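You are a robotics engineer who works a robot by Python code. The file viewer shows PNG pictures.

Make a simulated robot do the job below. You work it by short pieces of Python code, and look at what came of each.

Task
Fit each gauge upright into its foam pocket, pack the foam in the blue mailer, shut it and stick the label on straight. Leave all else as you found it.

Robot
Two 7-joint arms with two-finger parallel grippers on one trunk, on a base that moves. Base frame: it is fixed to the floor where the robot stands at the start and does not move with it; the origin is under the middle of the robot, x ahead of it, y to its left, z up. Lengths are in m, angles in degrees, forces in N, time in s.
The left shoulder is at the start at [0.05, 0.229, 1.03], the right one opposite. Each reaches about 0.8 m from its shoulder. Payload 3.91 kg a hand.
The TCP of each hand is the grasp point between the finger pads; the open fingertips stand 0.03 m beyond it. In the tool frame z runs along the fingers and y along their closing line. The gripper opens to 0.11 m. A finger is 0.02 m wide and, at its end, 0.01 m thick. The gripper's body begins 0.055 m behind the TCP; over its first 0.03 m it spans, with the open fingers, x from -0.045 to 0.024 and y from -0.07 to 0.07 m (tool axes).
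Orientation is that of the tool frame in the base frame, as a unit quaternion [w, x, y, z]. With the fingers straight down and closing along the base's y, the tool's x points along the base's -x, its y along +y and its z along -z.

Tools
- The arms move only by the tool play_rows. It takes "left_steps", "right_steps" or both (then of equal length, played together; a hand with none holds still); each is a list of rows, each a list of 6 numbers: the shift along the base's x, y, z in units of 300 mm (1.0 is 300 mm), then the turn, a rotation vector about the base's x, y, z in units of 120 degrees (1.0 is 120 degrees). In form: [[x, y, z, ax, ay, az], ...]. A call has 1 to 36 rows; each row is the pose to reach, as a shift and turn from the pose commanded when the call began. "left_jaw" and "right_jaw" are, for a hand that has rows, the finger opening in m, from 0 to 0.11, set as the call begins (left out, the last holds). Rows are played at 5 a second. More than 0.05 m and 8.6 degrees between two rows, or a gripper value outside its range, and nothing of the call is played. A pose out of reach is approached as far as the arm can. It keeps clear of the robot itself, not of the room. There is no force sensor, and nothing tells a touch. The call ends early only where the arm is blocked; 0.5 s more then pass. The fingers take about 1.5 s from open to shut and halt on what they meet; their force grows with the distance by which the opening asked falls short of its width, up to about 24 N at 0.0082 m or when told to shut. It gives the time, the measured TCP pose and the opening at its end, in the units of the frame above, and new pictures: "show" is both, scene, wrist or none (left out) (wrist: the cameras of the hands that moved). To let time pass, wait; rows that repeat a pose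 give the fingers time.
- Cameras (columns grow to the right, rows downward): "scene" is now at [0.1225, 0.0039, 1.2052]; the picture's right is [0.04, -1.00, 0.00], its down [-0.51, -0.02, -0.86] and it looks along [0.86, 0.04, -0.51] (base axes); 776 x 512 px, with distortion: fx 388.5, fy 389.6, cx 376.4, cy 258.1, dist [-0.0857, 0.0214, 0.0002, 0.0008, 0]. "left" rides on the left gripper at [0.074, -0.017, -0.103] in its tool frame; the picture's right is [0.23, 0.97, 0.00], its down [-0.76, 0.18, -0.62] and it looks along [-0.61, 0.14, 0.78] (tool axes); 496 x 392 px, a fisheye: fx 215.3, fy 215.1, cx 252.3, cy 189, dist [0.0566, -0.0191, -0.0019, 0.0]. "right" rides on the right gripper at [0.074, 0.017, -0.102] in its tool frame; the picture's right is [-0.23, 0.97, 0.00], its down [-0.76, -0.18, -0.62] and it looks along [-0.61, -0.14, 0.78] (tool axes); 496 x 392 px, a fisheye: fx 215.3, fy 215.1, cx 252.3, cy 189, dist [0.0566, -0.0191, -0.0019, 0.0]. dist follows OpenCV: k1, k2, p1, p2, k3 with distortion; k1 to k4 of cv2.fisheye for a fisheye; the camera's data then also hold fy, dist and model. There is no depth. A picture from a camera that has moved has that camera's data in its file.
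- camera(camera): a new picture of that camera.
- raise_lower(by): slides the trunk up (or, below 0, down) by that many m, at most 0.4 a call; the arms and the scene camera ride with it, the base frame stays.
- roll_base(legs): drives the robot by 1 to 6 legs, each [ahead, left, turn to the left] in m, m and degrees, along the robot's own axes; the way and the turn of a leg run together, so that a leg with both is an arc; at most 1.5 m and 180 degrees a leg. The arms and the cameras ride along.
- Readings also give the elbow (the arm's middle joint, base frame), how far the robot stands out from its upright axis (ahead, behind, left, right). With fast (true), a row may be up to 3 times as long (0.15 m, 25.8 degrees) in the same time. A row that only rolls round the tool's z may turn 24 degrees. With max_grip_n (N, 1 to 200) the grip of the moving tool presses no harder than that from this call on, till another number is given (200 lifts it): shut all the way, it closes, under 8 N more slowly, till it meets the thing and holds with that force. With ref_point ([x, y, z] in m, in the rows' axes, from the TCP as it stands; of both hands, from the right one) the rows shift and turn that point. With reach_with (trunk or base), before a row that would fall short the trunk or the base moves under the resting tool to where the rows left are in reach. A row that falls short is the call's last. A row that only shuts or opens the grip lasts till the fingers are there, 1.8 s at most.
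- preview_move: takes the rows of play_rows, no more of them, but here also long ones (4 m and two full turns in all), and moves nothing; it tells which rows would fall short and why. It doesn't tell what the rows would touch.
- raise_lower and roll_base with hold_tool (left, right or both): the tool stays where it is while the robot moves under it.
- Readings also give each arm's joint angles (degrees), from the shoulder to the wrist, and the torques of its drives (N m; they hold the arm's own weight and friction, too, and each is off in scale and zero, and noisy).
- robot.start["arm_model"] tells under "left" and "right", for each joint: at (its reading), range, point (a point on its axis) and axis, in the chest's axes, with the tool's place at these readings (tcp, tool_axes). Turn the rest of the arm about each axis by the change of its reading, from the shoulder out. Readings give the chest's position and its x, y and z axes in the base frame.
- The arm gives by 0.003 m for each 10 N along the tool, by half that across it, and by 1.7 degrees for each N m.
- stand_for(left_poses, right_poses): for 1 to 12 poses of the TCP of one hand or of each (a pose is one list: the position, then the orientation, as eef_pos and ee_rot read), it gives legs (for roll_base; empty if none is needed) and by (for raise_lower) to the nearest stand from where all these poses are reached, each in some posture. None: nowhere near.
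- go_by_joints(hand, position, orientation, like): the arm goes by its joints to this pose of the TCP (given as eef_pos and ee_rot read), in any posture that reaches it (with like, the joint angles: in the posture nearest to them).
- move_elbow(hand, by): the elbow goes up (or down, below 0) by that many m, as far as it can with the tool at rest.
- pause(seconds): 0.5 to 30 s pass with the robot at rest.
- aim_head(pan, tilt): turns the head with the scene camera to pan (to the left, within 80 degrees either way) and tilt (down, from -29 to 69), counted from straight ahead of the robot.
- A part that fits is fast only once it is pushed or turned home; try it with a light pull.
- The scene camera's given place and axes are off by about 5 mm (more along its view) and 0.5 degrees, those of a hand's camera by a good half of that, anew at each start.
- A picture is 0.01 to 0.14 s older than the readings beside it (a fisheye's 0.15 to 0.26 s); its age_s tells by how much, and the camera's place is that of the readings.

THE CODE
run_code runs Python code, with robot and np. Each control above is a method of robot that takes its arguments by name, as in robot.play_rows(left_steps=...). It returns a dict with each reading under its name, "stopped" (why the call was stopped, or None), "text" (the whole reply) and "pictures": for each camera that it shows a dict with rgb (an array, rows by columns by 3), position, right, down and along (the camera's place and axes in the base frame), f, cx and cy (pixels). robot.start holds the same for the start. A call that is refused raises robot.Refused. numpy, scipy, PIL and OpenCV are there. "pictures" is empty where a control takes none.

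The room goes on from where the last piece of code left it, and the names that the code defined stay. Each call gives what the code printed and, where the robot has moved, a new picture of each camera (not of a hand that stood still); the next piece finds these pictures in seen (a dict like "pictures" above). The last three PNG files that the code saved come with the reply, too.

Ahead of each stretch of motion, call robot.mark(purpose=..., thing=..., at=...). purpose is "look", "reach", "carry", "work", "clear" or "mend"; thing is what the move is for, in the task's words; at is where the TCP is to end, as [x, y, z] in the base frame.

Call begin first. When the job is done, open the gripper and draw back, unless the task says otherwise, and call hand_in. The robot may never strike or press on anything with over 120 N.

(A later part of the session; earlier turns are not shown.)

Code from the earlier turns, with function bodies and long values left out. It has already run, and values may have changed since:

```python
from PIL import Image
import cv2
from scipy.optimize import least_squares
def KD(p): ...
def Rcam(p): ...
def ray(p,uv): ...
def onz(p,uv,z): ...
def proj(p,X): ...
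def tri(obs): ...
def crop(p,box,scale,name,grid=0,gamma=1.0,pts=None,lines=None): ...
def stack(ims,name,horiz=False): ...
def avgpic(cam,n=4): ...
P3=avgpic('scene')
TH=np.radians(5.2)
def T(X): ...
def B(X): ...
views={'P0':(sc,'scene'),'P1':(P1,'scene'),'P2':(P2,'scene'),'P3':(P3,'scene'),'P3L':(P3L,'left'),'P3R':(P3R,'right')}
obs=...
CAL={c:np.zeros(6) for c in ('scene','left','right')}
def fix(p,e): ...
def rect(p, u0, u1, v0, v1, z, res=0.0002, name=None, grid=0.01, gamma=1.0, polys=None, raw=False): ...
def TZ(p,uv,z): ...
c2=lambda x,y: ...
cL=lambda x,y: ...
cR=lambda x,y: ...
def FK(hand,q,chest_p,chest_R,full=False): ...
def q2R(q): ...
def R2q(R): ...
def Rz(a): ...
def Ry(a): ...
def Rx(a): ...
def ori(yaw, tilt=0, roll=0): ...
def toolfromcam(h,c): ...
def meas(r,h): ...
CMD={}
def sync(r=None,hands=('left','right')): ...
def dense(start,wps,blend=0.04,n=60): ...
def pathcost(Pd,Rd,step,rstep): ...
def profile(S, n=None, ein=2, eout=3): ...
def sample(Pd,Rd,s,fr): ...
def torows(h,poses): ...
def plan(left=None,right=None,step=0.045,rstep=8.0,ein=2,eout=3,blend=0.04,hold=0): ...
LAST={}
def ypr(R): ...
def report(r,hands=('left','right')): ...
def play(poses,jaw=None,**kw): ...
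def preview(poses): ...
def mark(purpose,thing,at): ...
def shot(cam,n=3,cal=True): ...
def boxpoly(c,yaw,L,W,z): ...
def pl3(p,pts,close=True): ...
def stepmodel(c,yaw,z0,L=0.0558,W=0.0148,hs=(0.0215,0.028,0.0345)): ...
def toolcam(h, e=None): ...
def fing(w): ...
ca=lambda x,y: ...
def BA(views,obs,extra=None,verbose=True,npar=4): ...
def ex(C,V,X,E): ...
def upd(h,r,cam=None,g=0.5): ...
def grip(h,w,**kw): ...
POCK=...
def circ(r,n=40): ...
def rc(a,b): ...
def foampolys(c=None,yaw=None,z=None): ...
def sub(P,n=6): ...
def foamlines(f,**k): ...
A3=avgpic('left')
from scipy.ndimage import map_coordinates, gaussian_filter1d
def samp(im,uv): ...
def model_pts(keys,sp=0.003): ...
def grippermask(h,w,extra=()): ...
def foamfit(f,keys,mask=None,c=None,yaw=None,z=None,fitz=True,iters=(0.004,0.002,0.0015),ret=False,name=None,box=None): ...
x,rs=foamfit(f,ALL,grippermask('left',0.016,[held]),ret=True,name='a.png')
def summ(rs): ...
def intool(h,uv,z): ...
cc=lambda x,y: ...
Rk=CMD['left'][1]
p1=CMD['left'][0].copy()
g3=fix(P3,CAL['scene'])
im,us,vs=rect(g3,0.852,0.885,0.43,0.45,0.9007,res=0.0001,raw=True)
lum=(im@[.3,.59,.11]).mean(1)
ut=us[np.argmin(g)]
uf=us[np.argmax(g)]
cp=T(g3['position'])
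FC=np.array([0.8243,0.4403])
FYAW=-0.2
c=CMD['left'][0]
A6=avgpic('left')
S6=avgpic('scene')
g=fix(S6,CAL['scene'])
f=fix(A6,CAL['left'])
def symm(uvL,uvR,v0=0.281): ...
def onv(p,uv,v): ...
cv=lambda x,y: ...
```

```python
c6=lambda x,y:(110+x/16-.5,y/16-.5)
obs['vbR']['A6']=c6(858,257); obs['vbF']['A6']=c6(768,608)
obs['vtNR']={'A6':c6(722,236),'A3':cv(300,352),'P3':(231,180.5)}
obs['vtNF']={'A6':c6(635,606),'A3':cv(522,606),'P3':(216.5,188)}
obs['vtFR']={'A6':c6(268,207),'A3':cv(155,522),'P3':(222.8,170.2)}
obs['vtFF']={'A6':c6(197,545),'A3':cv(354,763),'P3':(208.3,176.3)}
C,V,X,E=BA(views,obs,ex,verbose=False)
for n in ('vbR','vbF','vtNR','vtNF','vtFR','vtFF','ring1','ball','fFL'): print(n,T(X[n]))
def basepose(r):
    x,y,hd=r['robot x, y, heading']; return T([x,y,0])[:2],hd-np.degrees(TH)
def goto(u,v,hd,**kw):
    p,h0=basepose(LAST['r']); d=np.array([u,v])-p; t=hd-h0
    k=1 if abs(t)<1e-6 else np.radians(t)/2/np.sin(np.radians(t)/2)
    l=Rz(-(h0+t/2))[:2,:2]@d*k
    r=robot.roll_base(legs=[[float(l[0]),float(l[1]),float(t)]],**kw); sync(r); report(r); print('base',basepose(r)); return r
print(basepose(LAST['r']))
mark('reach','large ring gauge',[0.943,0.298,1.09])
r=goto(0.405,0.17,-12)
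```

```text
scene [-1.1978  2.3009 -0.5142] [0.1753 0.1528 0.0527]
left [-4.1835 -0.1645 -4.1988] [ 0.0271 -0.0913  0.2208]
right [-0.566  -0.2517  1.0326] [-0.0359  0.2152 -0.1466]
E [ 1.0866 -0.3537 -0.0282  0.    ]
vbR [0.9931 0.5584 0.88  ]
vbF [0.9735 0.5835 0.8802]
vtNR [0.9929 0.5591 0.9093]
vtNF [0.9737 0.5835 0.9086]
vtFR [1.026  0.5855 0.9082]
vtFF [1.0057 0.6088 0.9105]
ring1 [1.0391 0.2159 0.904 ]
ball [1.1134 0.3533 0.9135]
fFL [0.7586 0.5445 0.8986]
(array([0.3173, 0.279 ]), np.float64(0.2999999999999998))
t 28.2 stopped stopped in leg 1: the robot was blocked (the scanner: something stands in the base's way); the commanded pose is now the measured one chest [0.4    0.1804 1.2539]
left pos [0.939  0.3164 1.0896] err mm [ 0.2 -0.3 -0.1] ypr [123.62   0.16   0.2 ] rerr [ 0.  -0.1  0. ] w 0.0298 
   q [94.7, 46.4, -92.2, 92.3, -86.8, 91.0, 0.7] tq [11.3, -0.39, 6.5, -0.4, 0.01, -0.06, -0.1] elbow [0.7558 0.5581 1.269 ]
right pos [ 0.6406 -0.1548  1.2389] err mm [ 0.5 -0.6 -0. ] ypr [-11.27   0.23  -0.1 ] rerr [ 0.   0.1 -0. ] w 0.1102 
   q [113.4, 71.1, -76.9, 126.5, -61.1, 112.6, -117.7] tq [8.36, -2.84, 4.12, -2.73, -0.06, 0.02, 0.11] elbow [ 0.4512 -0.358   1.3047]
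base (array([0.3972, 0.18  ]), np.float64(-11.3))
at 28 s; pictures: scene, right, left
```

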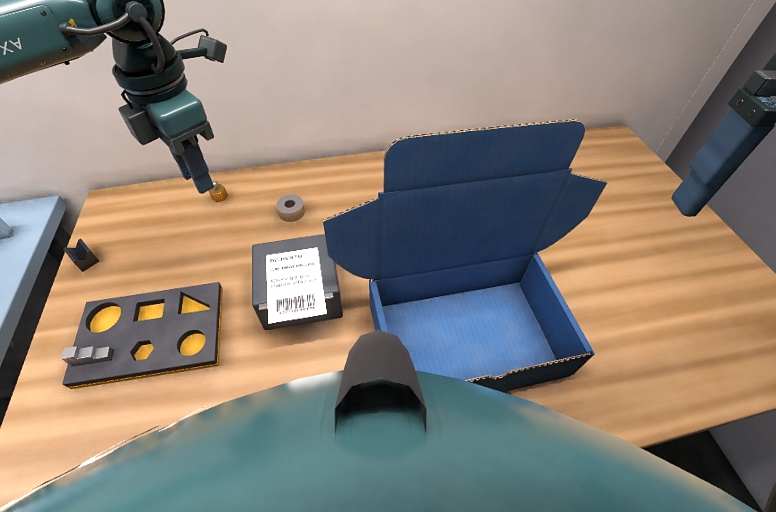

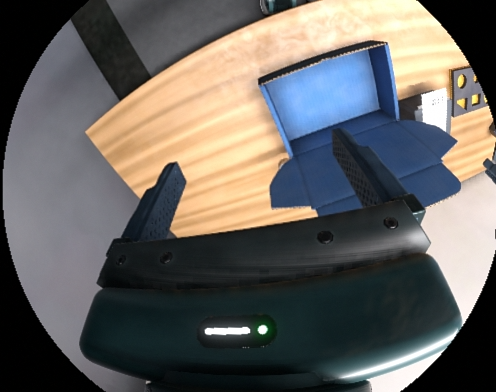

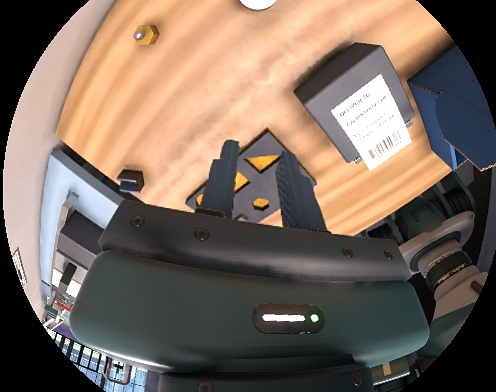

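```python
CAL.update(C); ZT=0.8805; ZF=0.9003
A7=avgpic('left'); S7=avgpic('scene'); B7=avgpic('right')
gB=np.array([1.039,0.216,0.9245]); gH=np.array([1.1134,0.3535,0.924]); gV=np.array([0.9994,0.5842,0.9245])
for g_,o in ((gB,ori(168,0)),(gH,ori(153,10)),(gH,ori(153,15)),(gV,ori(128.2))):
    preview(plan(left=[(g_+[0,0,0.06],o,0.02),(g_,o)]))
stack([crop(A7,(125,12,170,57),16,None,grid=10,gamma=0.8),crop(S7,(195,168,240,213),16,None,grid=10)],'a.png',True)
crop(B7,(250,130,330,220),10,'b.png',grid=10)
crop(A7,(280,30,496,200),6,'c.png',grid=10)
```

```text
9 rows; every row is in reach
8 rows; every row is in reach
8 rows; every row is in reach
10 rows; every row is in reach
at 28 s; pictures: scene, a.png, b.png, c.png
```

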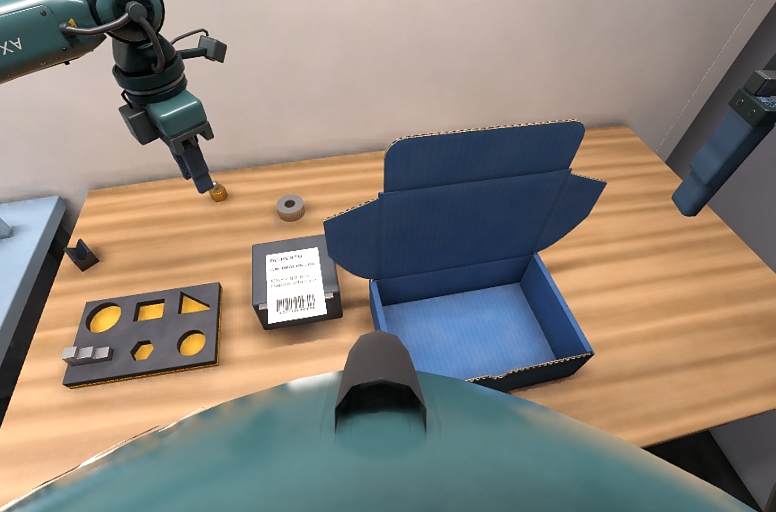

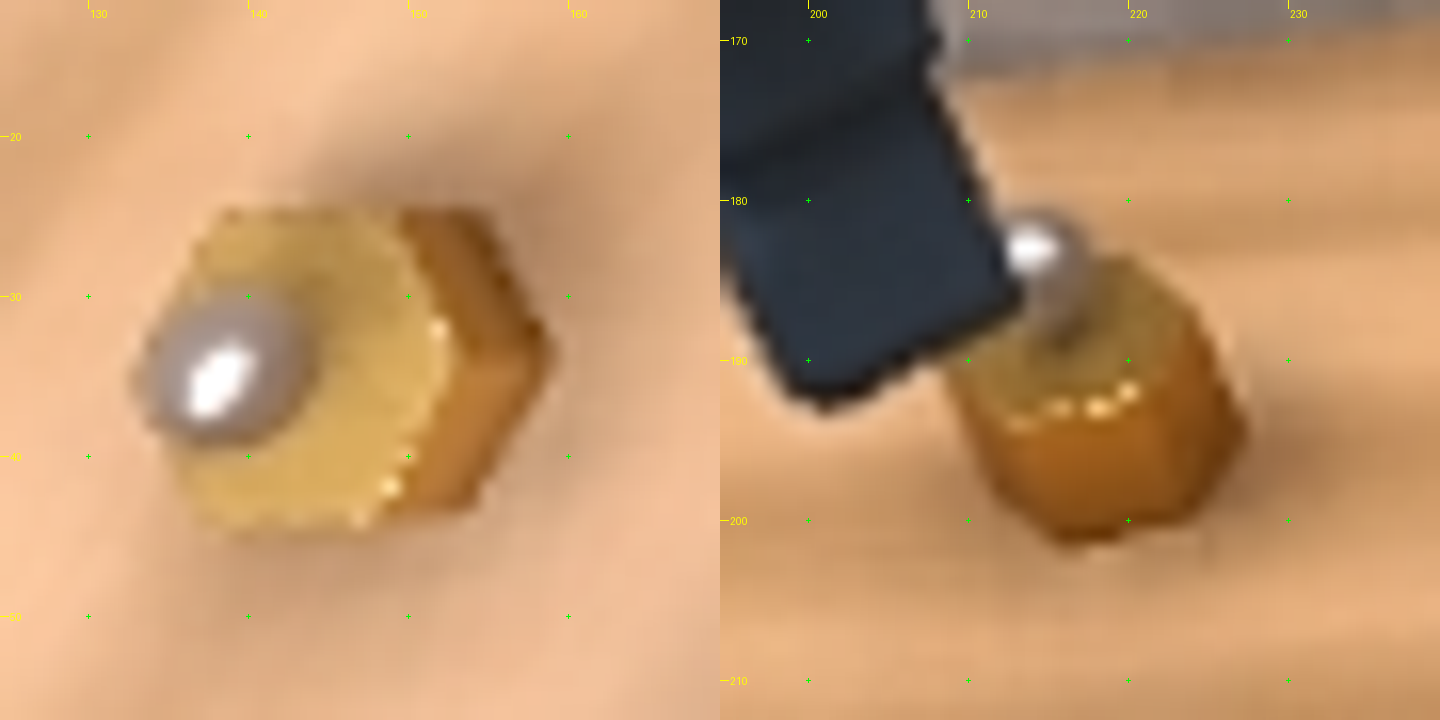

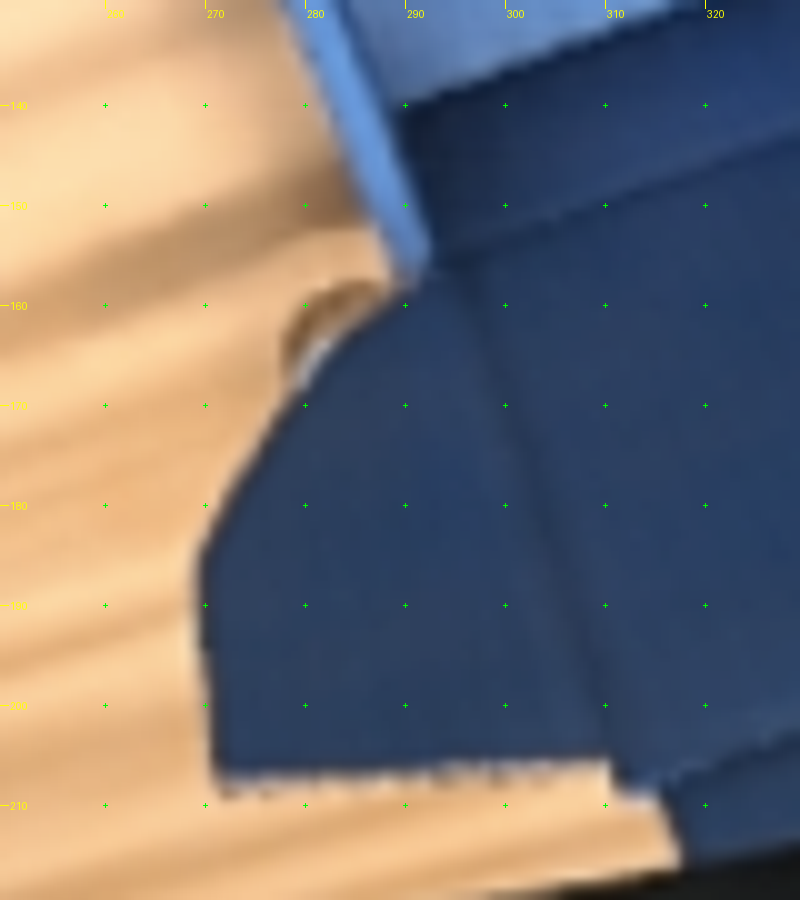

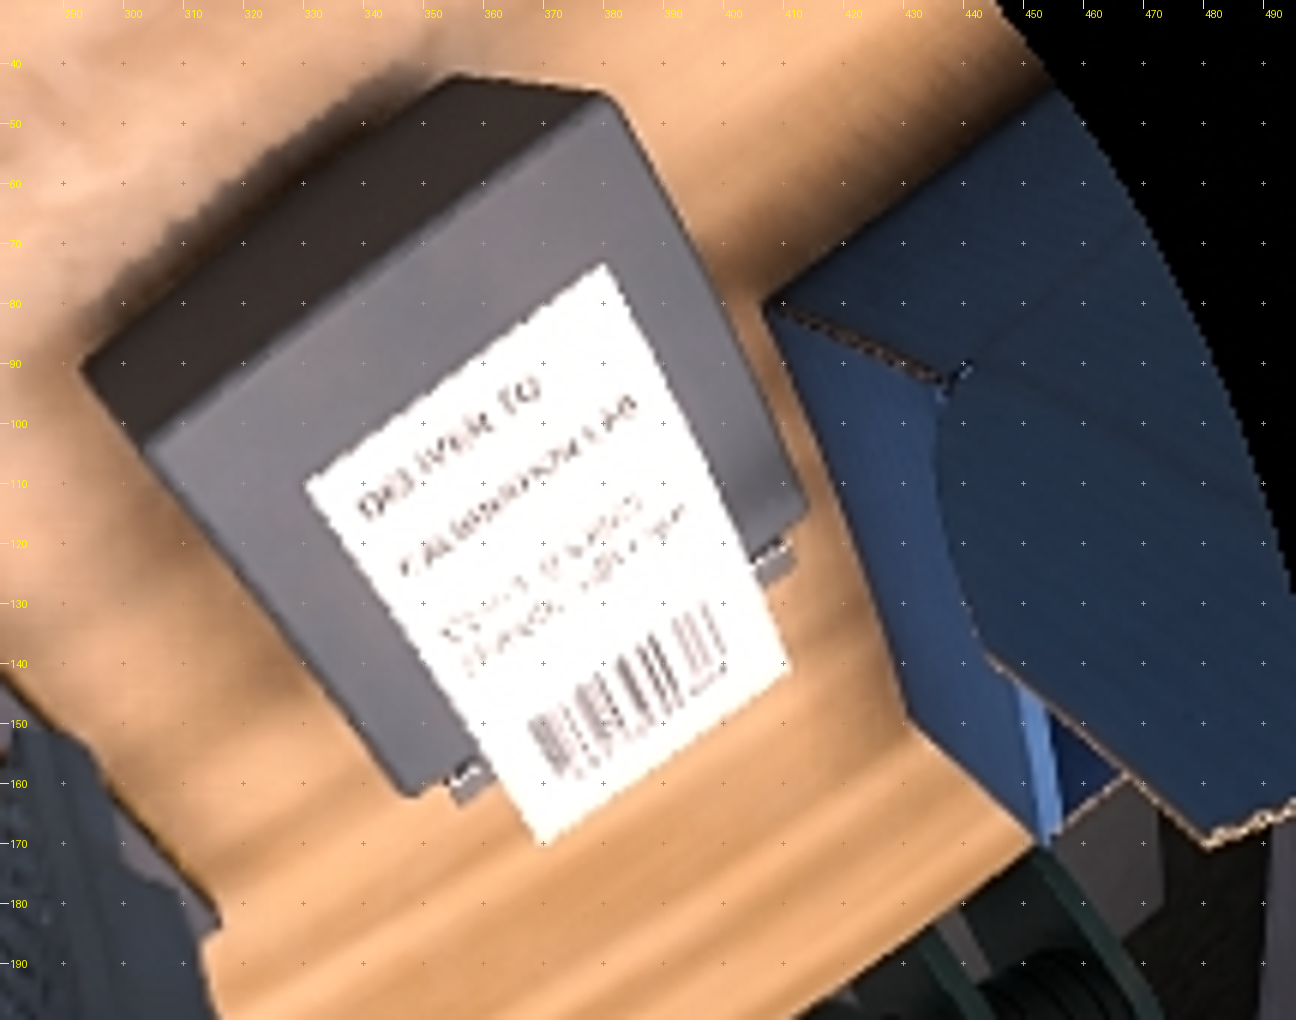

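```python
mark('reach','large ring gauge',gB)
r=play(plan(left=[(gB+[0,0,0.085],ori(175))]),jaw={'left':0.072})
A8=avgpic('left'); f=fix(A8,CAL['left'])
crop(A8,(0,0,496,300),3,'a.png',grid=20,gamma=0.8)
rect(f,1.0,1.08,0.175,0.255,0.904,res=0.0001,name='b.png',polys=[[gB[:2]+p for p in circ(0.025)]])
print(toolfromcam('left',A8)[0])
```

```text
t 30.2 stopped None chest [0.3999 0.1805 1.2539]
left pos [1.0378 0.2154 1.0083] err mm [-1.2 -0.6 -1.2] ypr [174.91  -0.23  -0.11] rerr [-0.1  0.2 -0.1] w 0.0724 
   q [85.9, 15.9, -93.5, 46.4, -89.4, 84.0, 36.7] tq [15.11, 0.31, 4.97, -0.01, -0.05, -0.11, -0.11] elbow [0.802  0.4011 1.2287]
[1.0388 0.2169 1.0088]
at 30 s; pictures: scene, left, a.png, b.png
```

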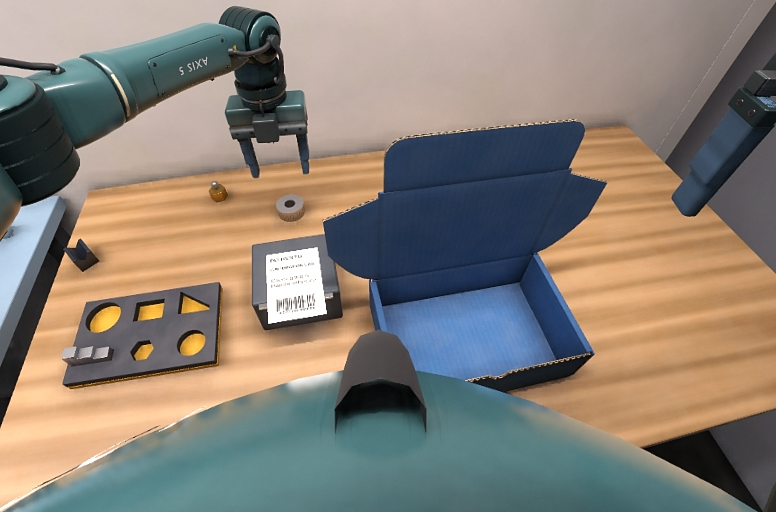

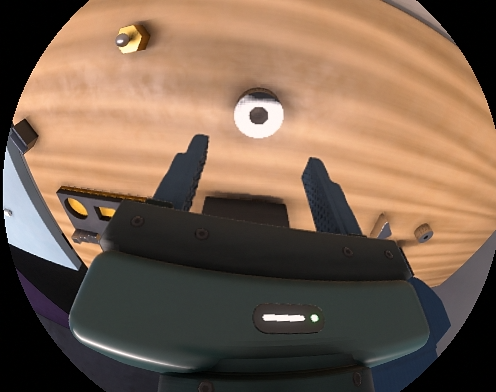

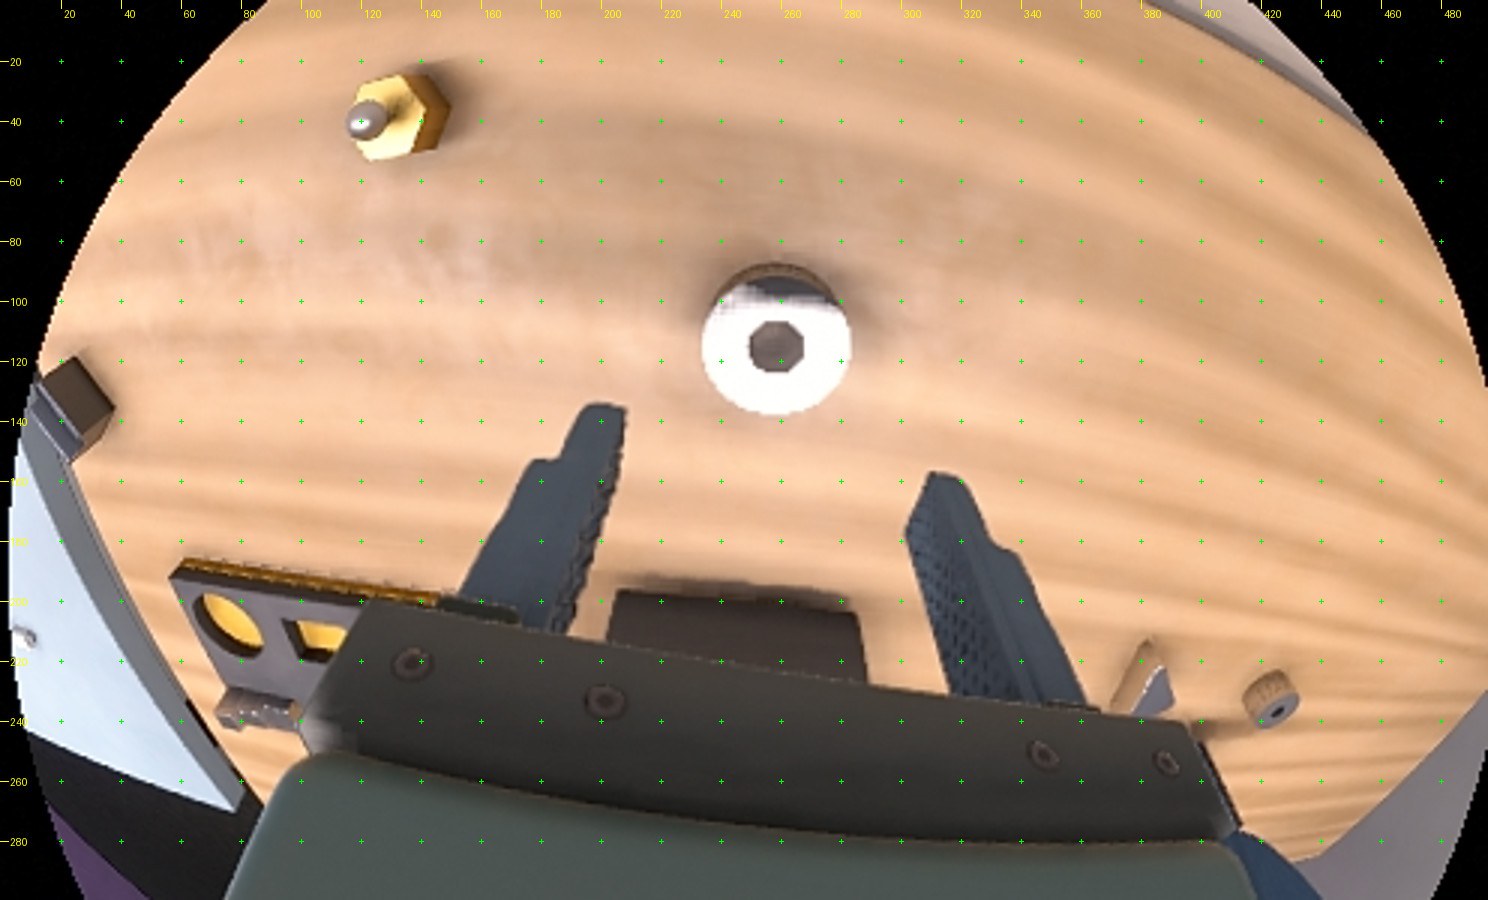

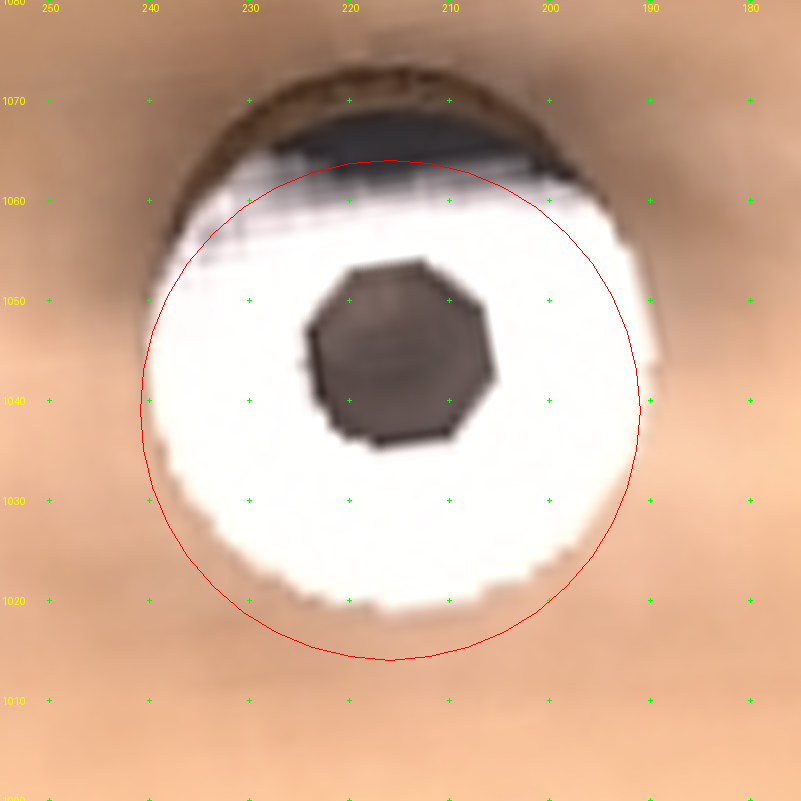

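```python
views['A7']=(A7,'left'); views['A8']=(A8,'left'); views['S7']=(S7,'scene'); views['B7']=(B7,'right')
stack([crop(A8,(110,15,160,65),14,None,grid=10,gamma=0.9),crop(S7,(270,185,320,235),14,None,grid=10)],'a.png',True)
crop(A8,(360,195,450,255),16,'b.png',grid=10,gamma=0.9)
stack([crop(A8,(0,110,50,160),14,None,grid=10,gamma=0.7),crop(S7,(55,230,105,280),14,None,grid=10,gamma=0.7)],'c.png',True)
```

```text
at 30 s; pictures: a.png, b.png, c.png
```

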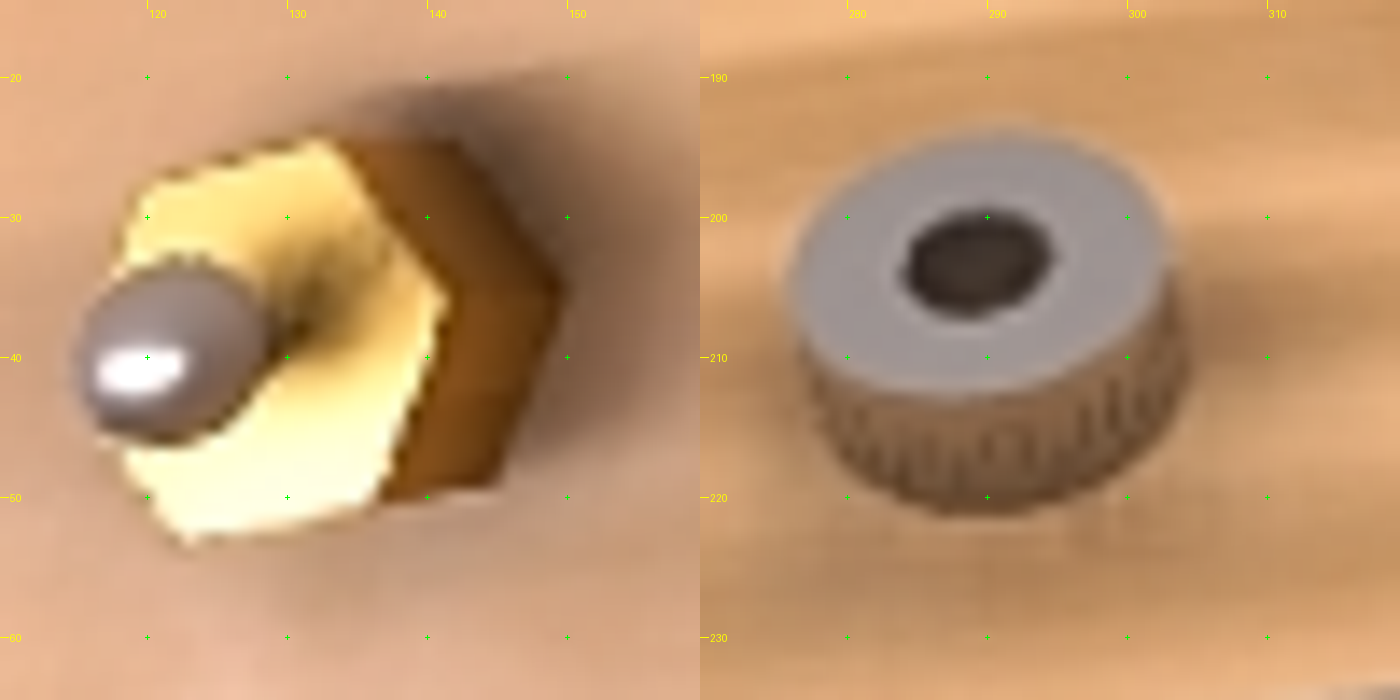

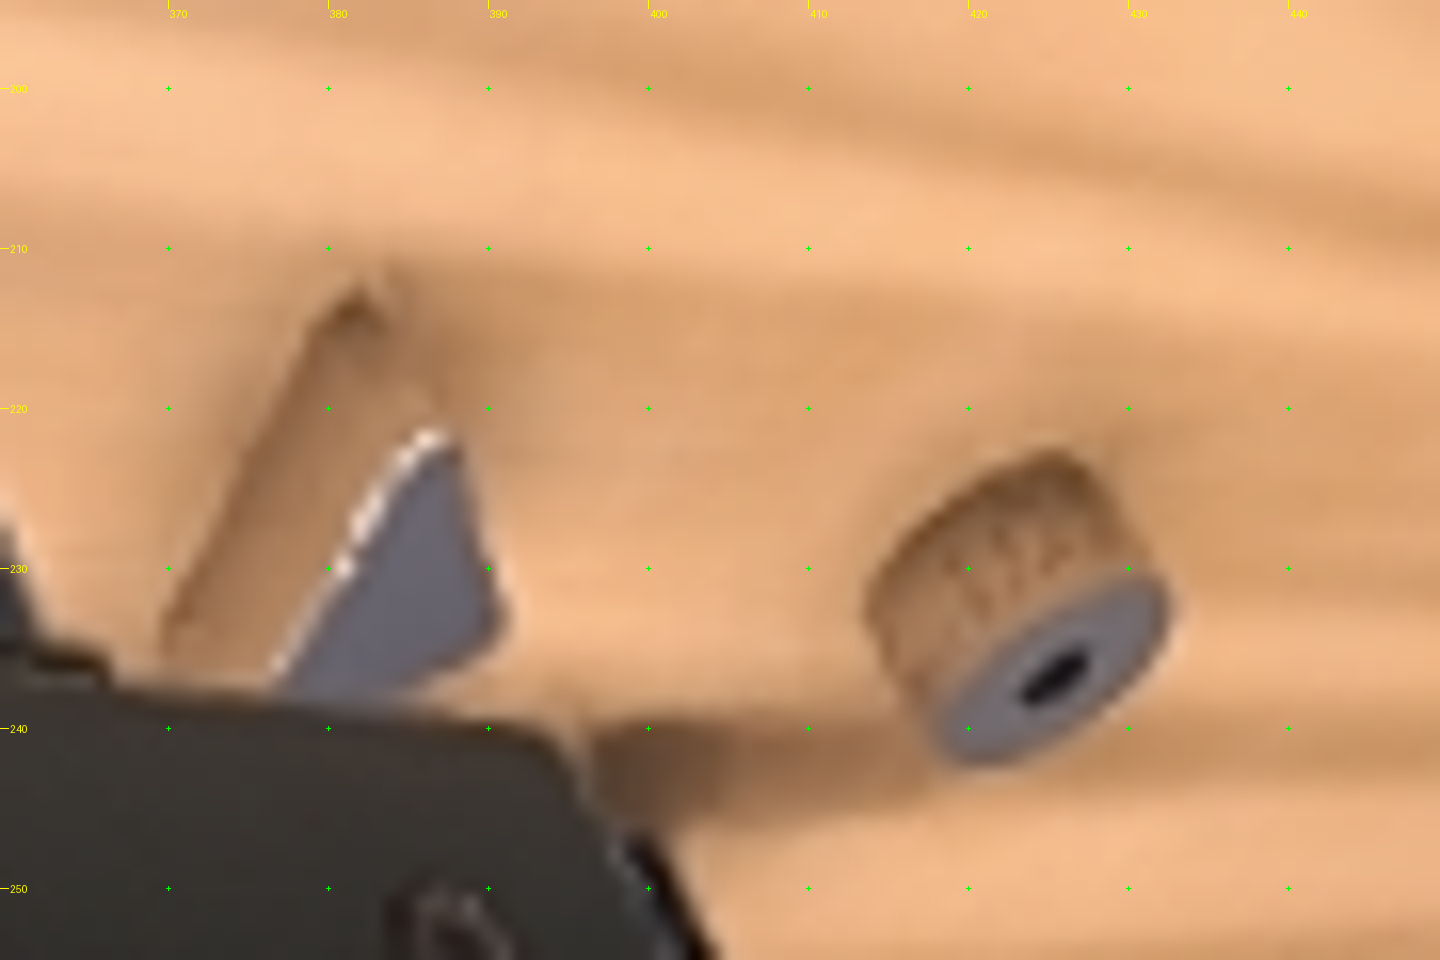

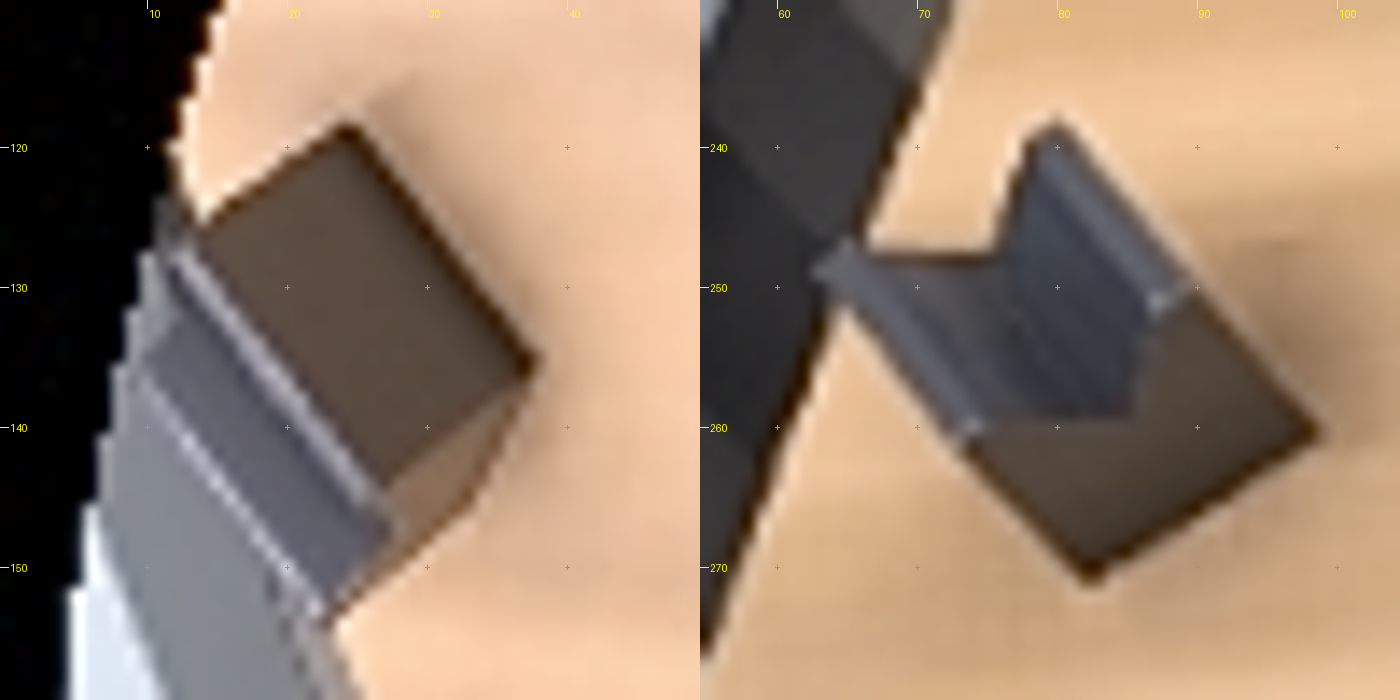

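```python
def cp_(x0,y0,s): return lambda x,y:(x0+x/s-.5,y0+y/s-.5)
a8=cp_(110,15,14); s7=cp_(270-50,185,14); a7=cp_(125,12,16); s7h=cp_(195-45,168,16); t8=cp_(360,195,16); v8=cp_(0,110,14); v7=cp_(55-50,230,14); b7=cp_(250,130,10); l7=cp_(280,30,6)
obs['ring1'].update({'A8':(258.2,114.8),'S7':s7(977,263)})
obs['ball'].update({'A8':a8(174,352),'A7':a7(232,368)})
obs['ring2']={'A8':t8(1056,678),'P2':(491,186.3)}
obs['vbR'].update({'A8':v8(543,365),'S7':v7(1326,435)}); obs['vbF'].update({'A8':v8(472,505),'S7':v7(1090,588)})
obs['vtFR'].update({'S7':v7(1058,115)}); obs['vtFF'].update({'S7':v7(810,270)}); obs['vtNR'].update({'S7':v7(1195,285),'A8':v8(378,492)}); obs['vtNF'].update({'S7':v7(957,443),'A8':v8(328,628)})
obs['hbR']={'A8':a8(570,287),'A7':a7(492,210),'S7':s7h(1250,432)}
obs['hbF']={'A8':a8(500,487),'A7':a7(558,353),'S7':s7h(1190,520)}
obs['htR']={'A8':a8(448,297),'A7':a7(398,210)}
obs['wR'].update({'B7':b7(215,790),'S7':(606.5,182.6)}); obs['wL'].update({'A7':l7(1208,850),'S7':(323.5,220.5)})
obs['labBL']={'A7':l7(303,483),'P3':(395.8,202.8),'P3R':cR(405,880)}
obs['labBR']={'A7':l7(605,260),'P3':(444,203.5),'P3R':cR(170,920)}
obs['labFL']={'A7':l7(540,848),'P3':(398.8,259.5),'P3R':cR(356,553)}
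obs['labFR']={'A7':l7(792,668),'P3':(451.7,259.8),'P3R':cR(98,606)}
C,V,X,E=BA(views,obs,ex,verbose=False)
for n in ('vbR','vbF','vtNR','vtNF','vtFR','vtFF','ring1','ring2','ball','hbR','hbF','htR','wL','wR','labBL','labBR','labFL','labFR','fFL','bBFL'): print(n,T(X[n]),{v:tuple(np.round(proj(fix(views[v][0],C[views[v][1]]+V[v]),X[n])-uv,1).tolist()) for v,uv in obs[n].items()})
print({v:np.round(V[v][:3]*1000,1) for v in V})
f=fix(A8,C['left']+V['A8'])
print('wedge',[TZ(f,t8(*xy),0.8805) for xy in [(362,285),(158,635)]],[TZ(f,t8(*xy),0.9005) for xy in [(420,430),(460,445),(510,632),(270,675)]])
```

```text
scene [-1.6096  2.0926 -1.4178] [0.1592 0.2152 0.0777]
left [-4.1625 -0.2501 -4.3264] [-0.007  -0.1066  0.1902]
right [-0.5149 -0.2136  0.8106] [-0.0272  0.1859 -0.1274]
E [ 1.1395 -0.343  -0.0106  0.    ]
vbR [0.9929 0.5582 0.8803] {'P3': (-0.2, 0.1), 'P3L': (-0.0, 0.0), 'P2': (-0.1, -0.2), 'A3': (-0.2, 0.1), 'A6': (0.2, 0.2), 'A8': (0.1, -0.1), 'S7': (0.2, -0.1)}
vbF [0.9736 0.5833 0.8803] {'P3': (-0.2, 0.1), 'P3L': (0.3, 0.1), 'P3R': (-0.0, 0.0), 'P2': (-0.2, -0.2), 'A3': (0.0, 0.0), 'A6': (0.1, -0.2), 'A8': (0.2, 0.0), 'S7': (-0.0, -0.1)}
vtNR [0.9929 0.5589 0.9094] {'A6': (-0.1, 0.3), 'A3': (-0.2, 0.0), 'P3': (0.6, 0.2), 'S7': (-0.0, 0.1), 'A8': (-0.1, -0.0)}
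vtNF [0.9739 0.5834 0.9086] {'A6': (-0.1, 0.2), 'A3': (0.0, -0.2), 'P3': (0.2, -0.1), 'S7': (-0.1, 0.0), 'A8': (-0.1, 0.0)}
vtFR [1.0263 0.5852 0.9085] {'A6': (0.1, -1.2), 'A3': (0.3, 0.4), 'P3': (-0.1, -0.1), 'S7': (-0.1, 0.4)}
vtFF [1.0056 0.6086 0.9106] {'A6': (0.1, 0.3), 'A3': (0.0, -0.2), 'P3': (-0.3, -0.1), 'S7': (0.1, -0.4)}
ring1 [1.0435 0.2152 0.901 ] {'P3': (0.0, 0.0), 'P3R': (0.7, 0.2), 'P2': (0.6, 0.1), 'A8': (-0.1, 0.0), 'S7': (0.0, 0.0)}
ring2 [ 0.8675 -0.1666  0.9018] {'A8': (0.2, 0.1), 'P2': (-0.1, 0.2)}
ball [1.115  0.3528 0.9124] {'P3': (0.2, -0.0), 'P2': (-0.0, 0.3), 'P1': (0.0, 0.2), 'A8': (-0.2, 0.0), 'A7': (0.0, -0.2)}
hbR [1.1172 0.3373 0.8797] {'A8': (0.1, 0.1), 'A7': (-0.3, -0.1), 'S7': (-0.1, 0.1)}
hbF [1.1022 0.343  0.8805] {'A8': (-0.2, -0.2), 'A7': (0.3, 0.2), 'S7': (0.2, -0.2)}
htR [1.117  0.3382 0.8984] {'A8': (0.2, 0.1), 'A7': (-0.3, 0.1)}
wL [0.8068 0.1601 1.0854] {'P3': (0.8, 0.2), 'P3R': (0.0, 0.4), 'P2': (-0.0, -0.2), 'P0': (-0.1, -0.2), 'A7': (-0.2, -0.1), 'S7': (-0.4, 0.3)}
wR [ 0.8062 -0.1951  1.0844] {'P3': (-0.1, -0.1), 'P3R': (-0.1, -0.0), 'P0': (-0.0, 0.1), 'B7': (-0.0, -0.2), 'S7': (0.1, -0.1)}
labBL [0.8835 0.2503 0.9546] {'A7': (-0.2, 0.1), 'P3': (0.1, -0.0), 'P3R': (-0.2, 0.0)}
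labBR [0.8826 0.1724 0.9541] {'A7': (0.2, -0.1), 'P3': (-0.1, 0.1), 'P3R': (0.1, -0.0)}
labFL [0.767  0.2501 0.9541] {'A7': (0.4, -0.2), 'P3': (-0.2, 0.3), 'P3R': (0.4, 0.3)}
labFR [0.7673 0.1733 0.9538] {'A7': (-0.4, 0.2), 'P3': (0.2, -0.0), 'P3R': (-0.1, 0.1)}
fFL [0.7588 0.5444 0.8986] {'P3': (0.2, -0.2), 'P3L': (0.2, 0.1), 'P3R': (0.0, -0.3), 'P2': (-0.2, 0.3), 'P0': (0.0, 0.1), 'A1': (-0.0, 0.1)}
bBFL [0.6456 0.1084 0.8807] {'P3': (-0.1, 0.1), 'P3R': (0.3, 0.0), 'P2': (0.2, -0.1), 'P1': (0.2, 0.1)}
{'P0': array([-0.2,  0. , -0.1]), 'P1': array([ 0.2, -0.1, -0.1]), 'P2': array([ 0.3,  0.1, -0.3]), 'P3': array([ 0.1, -0.2,  0.4]), 'P3L': array([ 0.2, -0.1, -0.6]), 'P3R': array([ 0. ,  0.2, -0. ]), 'A1': array([-0.3,  0.6,  0.4]), 'A6': array([ 0.7, -0. ,  0.3]), 'A3': array([-0.1,  0. ,  0. ]), 'A7': array([-0.6, -0.3,  0.3]), 'A8': array([-0.2,  0.4, -0.1]), 'S7': array([-0.4,  0.2,  0. ]), 'B7': array([-0.1, -0.3,  0. ])}
wedge [array([ 0.908 , -0.0248,  0.8805]), array([ 0.8494, -0.0304,  0.8805])] [array([ 0.9061, -0.0236,  0.9005]), array([ 0.9042, -0.0307,  0.9005]), array([ 0.8743, -0.0591,  0.9005]), array([ 0.866 , -0.0279,  0.9005])]
at 30 s; pictures: none, as the robot has not moved
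```

```python
CAL.update(C)
upd('left',LAST['r'],A8,0.6)
gB=np.array([1.0437,0.2150,0.922])
mark('reach','large ring gauge',gB)
r=play(plan(left=[(gB+[0,0,0.035],ori(175),0.015),(gB,ori(175))],step=0.035))
r=grip('left',0.0)
A9=avgpic('left'); f=fix(A9,CAL['left']); tc=toolcam('left')
def toolrect(h,p,z,name,R=0.04,res=0.0001,polys=None,gamma=0.8):
    # picture on the plane z of the tool frame; shown with tool +x up, tool +y right
    from PIL import ImageDraw
    tc=toolcam(h); xs=np.arange(R,-R,-res); ys=np.arange(-R,R,res); Xg,Yg=np.meshgrid(xs,ys,indexing='ij')
    uv=proj(tc,np.c_[Xg.ravel(),Yg.ravel(),np.full(Xg.size,z)]).reshape(*Xg.shape,2).astype(np.float32)
    im=cv2.remap(p['rgb'],uv[...,0],uv[...,1],cv2.INTER_CUBIC); im=(255*(im/255.)**gamma).astype(np.uint8)
    I=Image.fromarray(im); d=ImageDraw.Draw(I); ff=lambda x,y:((y+R)/res,(R-x)/res)
    for x in np.arange(-R+0.01,R,0.01):
        d.text((2,ff(x,0)[1]-5),'%d'%round(x*1000),fill=(255,255,0)); d.text((ff(0,x)[0]-6,2),'%d'%round(x*1000),fill=(255,255,0))
        for y in np.arange(-R+0.01,R,0.01):
            a,b=ff(x,y); d.line([(a-3,b),(a+3,b)],fill=(0,255,0)); d.line([(a,b-3),(a,b+3)],fill=(0,255,0))
    for L in polys or []: d.line([ff(a[0],a[1]) for a in list(L)+[L[0]]],fill=(255,0,0))
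    if name: I.save(name)
    return I
toolrect('left',A9,0.0215,'a.png',polys=[circ(0.025)])
print(toolfromcam('left',A9)[0])
crop(A9,(330,230,496,330),8,'b.png',grid=10)
```

```text
t 31.3 stopped None chest [0.4    0.1804 1.2539]
left pos [1.0432 0.2128 0.9209] err mm [-0.5 -2.2 -1.1] ypr [174.69  -0.23  -0.11] rerr [-0.1  0.2 -0.3] w 0.0724 
   q [77.4, 9.6, -94.7, 33.6, -91.0, 76.0, 30.5] tq [15.24, 0.7, 3.72, 0.42, -0.06, -0.13, 0.01] elbow [0.797  0.3669 1.1845]
t 32.5 stopped None chest [0.4    0.1805 1.2539]
left pos [1.0433 0.2131 0.9211] err mm [-0.4 -1.9 -0.9] ypr [175.14  -0.12  -0.23] rerr [-0.2  0.1  0.1] w 0.0495 
   q [77.5, 9.7, -94.7, 33.7, -91.1, 76.0, 31.0] tq [15.02, 0.26, 3.99, 0.1, 0.04, -0.06, -0.01] elbow [0.797  0.3669 1.1845]
[1.043  0.2148 0.9212]
at 33 s; pictures: scene, left, a.png, b.png
```

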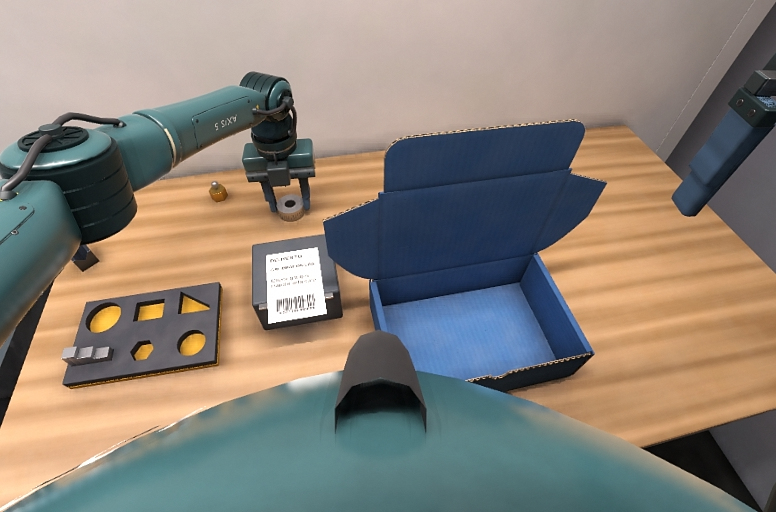

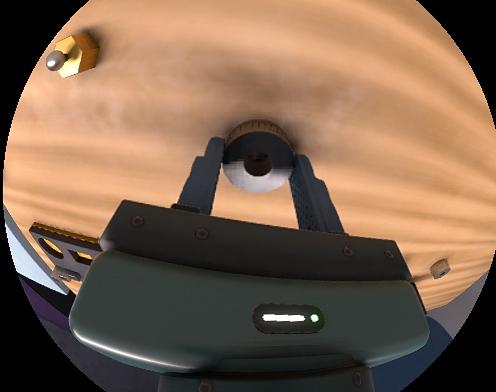

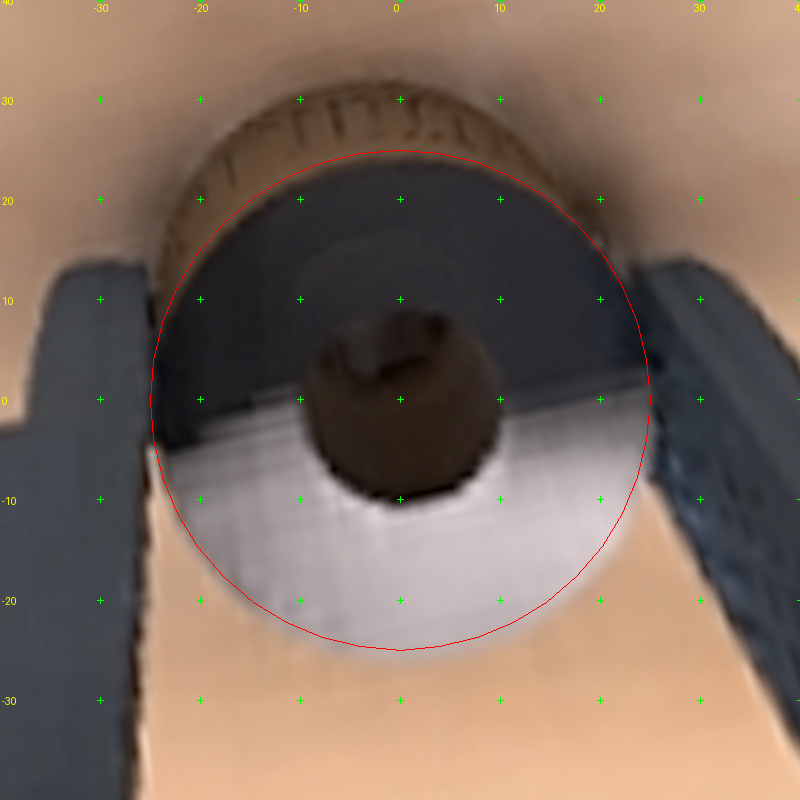

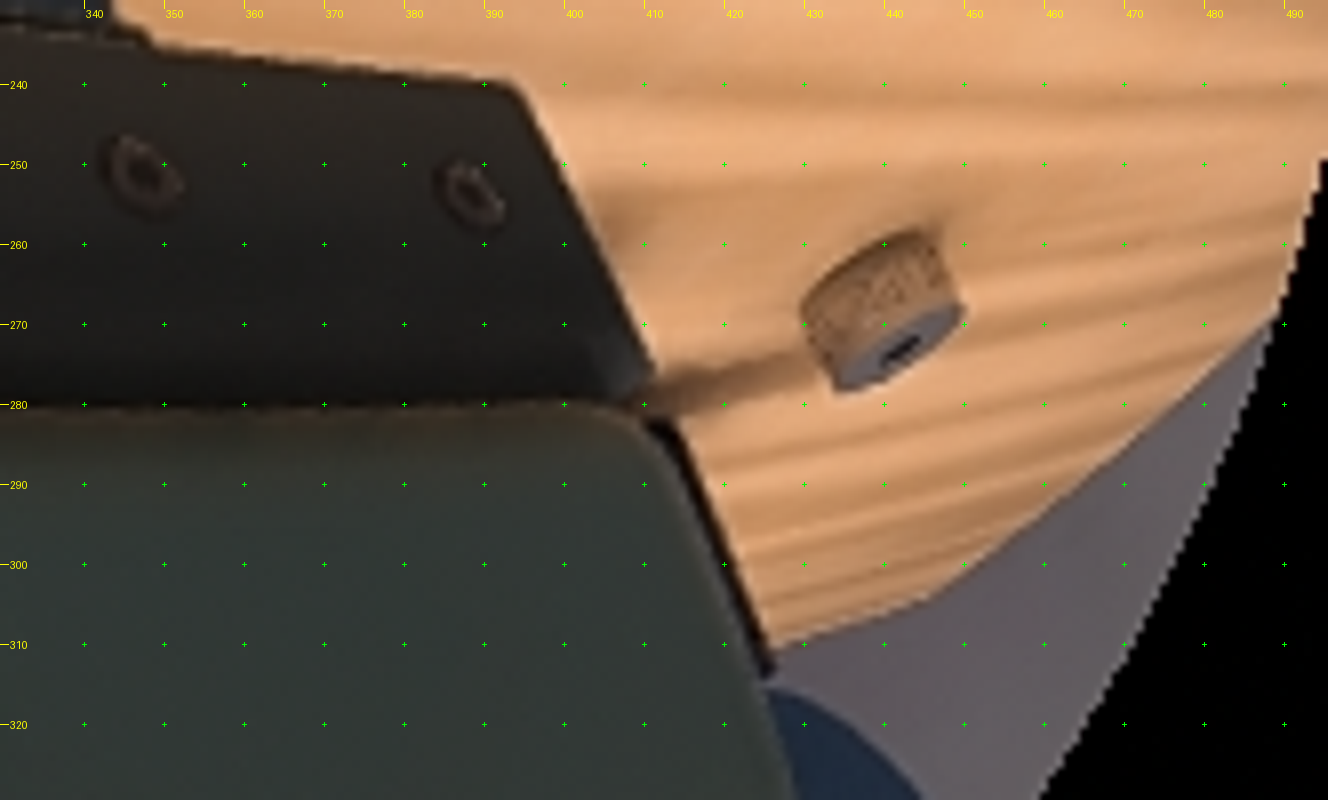

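```python
upd('left',LAST['r'],A9,0.5)
def pocket(k,c=None,yaw=None): 
    c=FC if c is None else c; yaw=FYAW if yaw is None else yaw
    return np.array(c[:2])+Rz(yaw)[:2,:2]@POCK[k]
tB=np.r_[pocket('bring')+[0.0005,0],0.9475]
c=CMD['left'][0]
mark('carry','large ring gauge',tB-[0,0,0.018])
r=play(plan(left=[([c[0],c[1],0.97],ori(175),0.025),([tB[0]+0.003,tB[1]-0.005,0.972],ori(175),0.018),(tB,ori(175))],step=0.04))
def cyl(R,z0,z1): return [(x_,y_,z_) for x_,y_ in circ(R,16) for z_ in (z0,z1)]
def check(h,k,keys,w,heldpts,name='a.png',box=None,**kw):
    A=avgpic(h); f=fix(A,CAL[h])
    x=foamfit(f,keys,grippermask(h,w,[heldpts]),name=name,box=box,**kw)
    pt,Rt=toolfromcam(h,A); pk=np.r_[pocket(k,x[:2],x[3]),x[2]]
    print('tool',pt,ypr(Rt),'pocket in tool',Rt.T@(pk-pt))
    return A,x,pt,Rt,pk
A10,x,pt,Rt,pk=check('left','bring',['edge','hex','vb','tri','sring'],0.05,cyl(0.026,0.02,0.041))
toolrect('left',A10,0.0205,'b.png',polys=[circ(0.025)])
```

```text
t 35.4 stopped None chest [0.4013 0.18   1.2521]
left pos [0.8592 0.5092 0.9473] err mm [ 0.7 -0.8 -0.2] ypr [175.14  -0.12  -0.23] rerr [-0.2  0.1  0.1] w 0.0495 
   q [80.0, 79.2, -99.9, 106.0, -97.3, 71.6, 34.5] tq [6.7, 1.63, 6.78, 0.82, 0.03, -0.03, -0.2] elbow [0.625  0.6741 1.2338]
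foam centre [0.8268 0.4412] z 0.8982 yaw -0.31 bias 0.39mm n 164 med res 0.19 mm
tool [0.8598 0.5109 0.9464] [175.13  -0.2   -0.13] pocket in tool [ 0.001  -0.0001  0.0482]
at 35 s; pictures: scene, left, a.png, b.png
```

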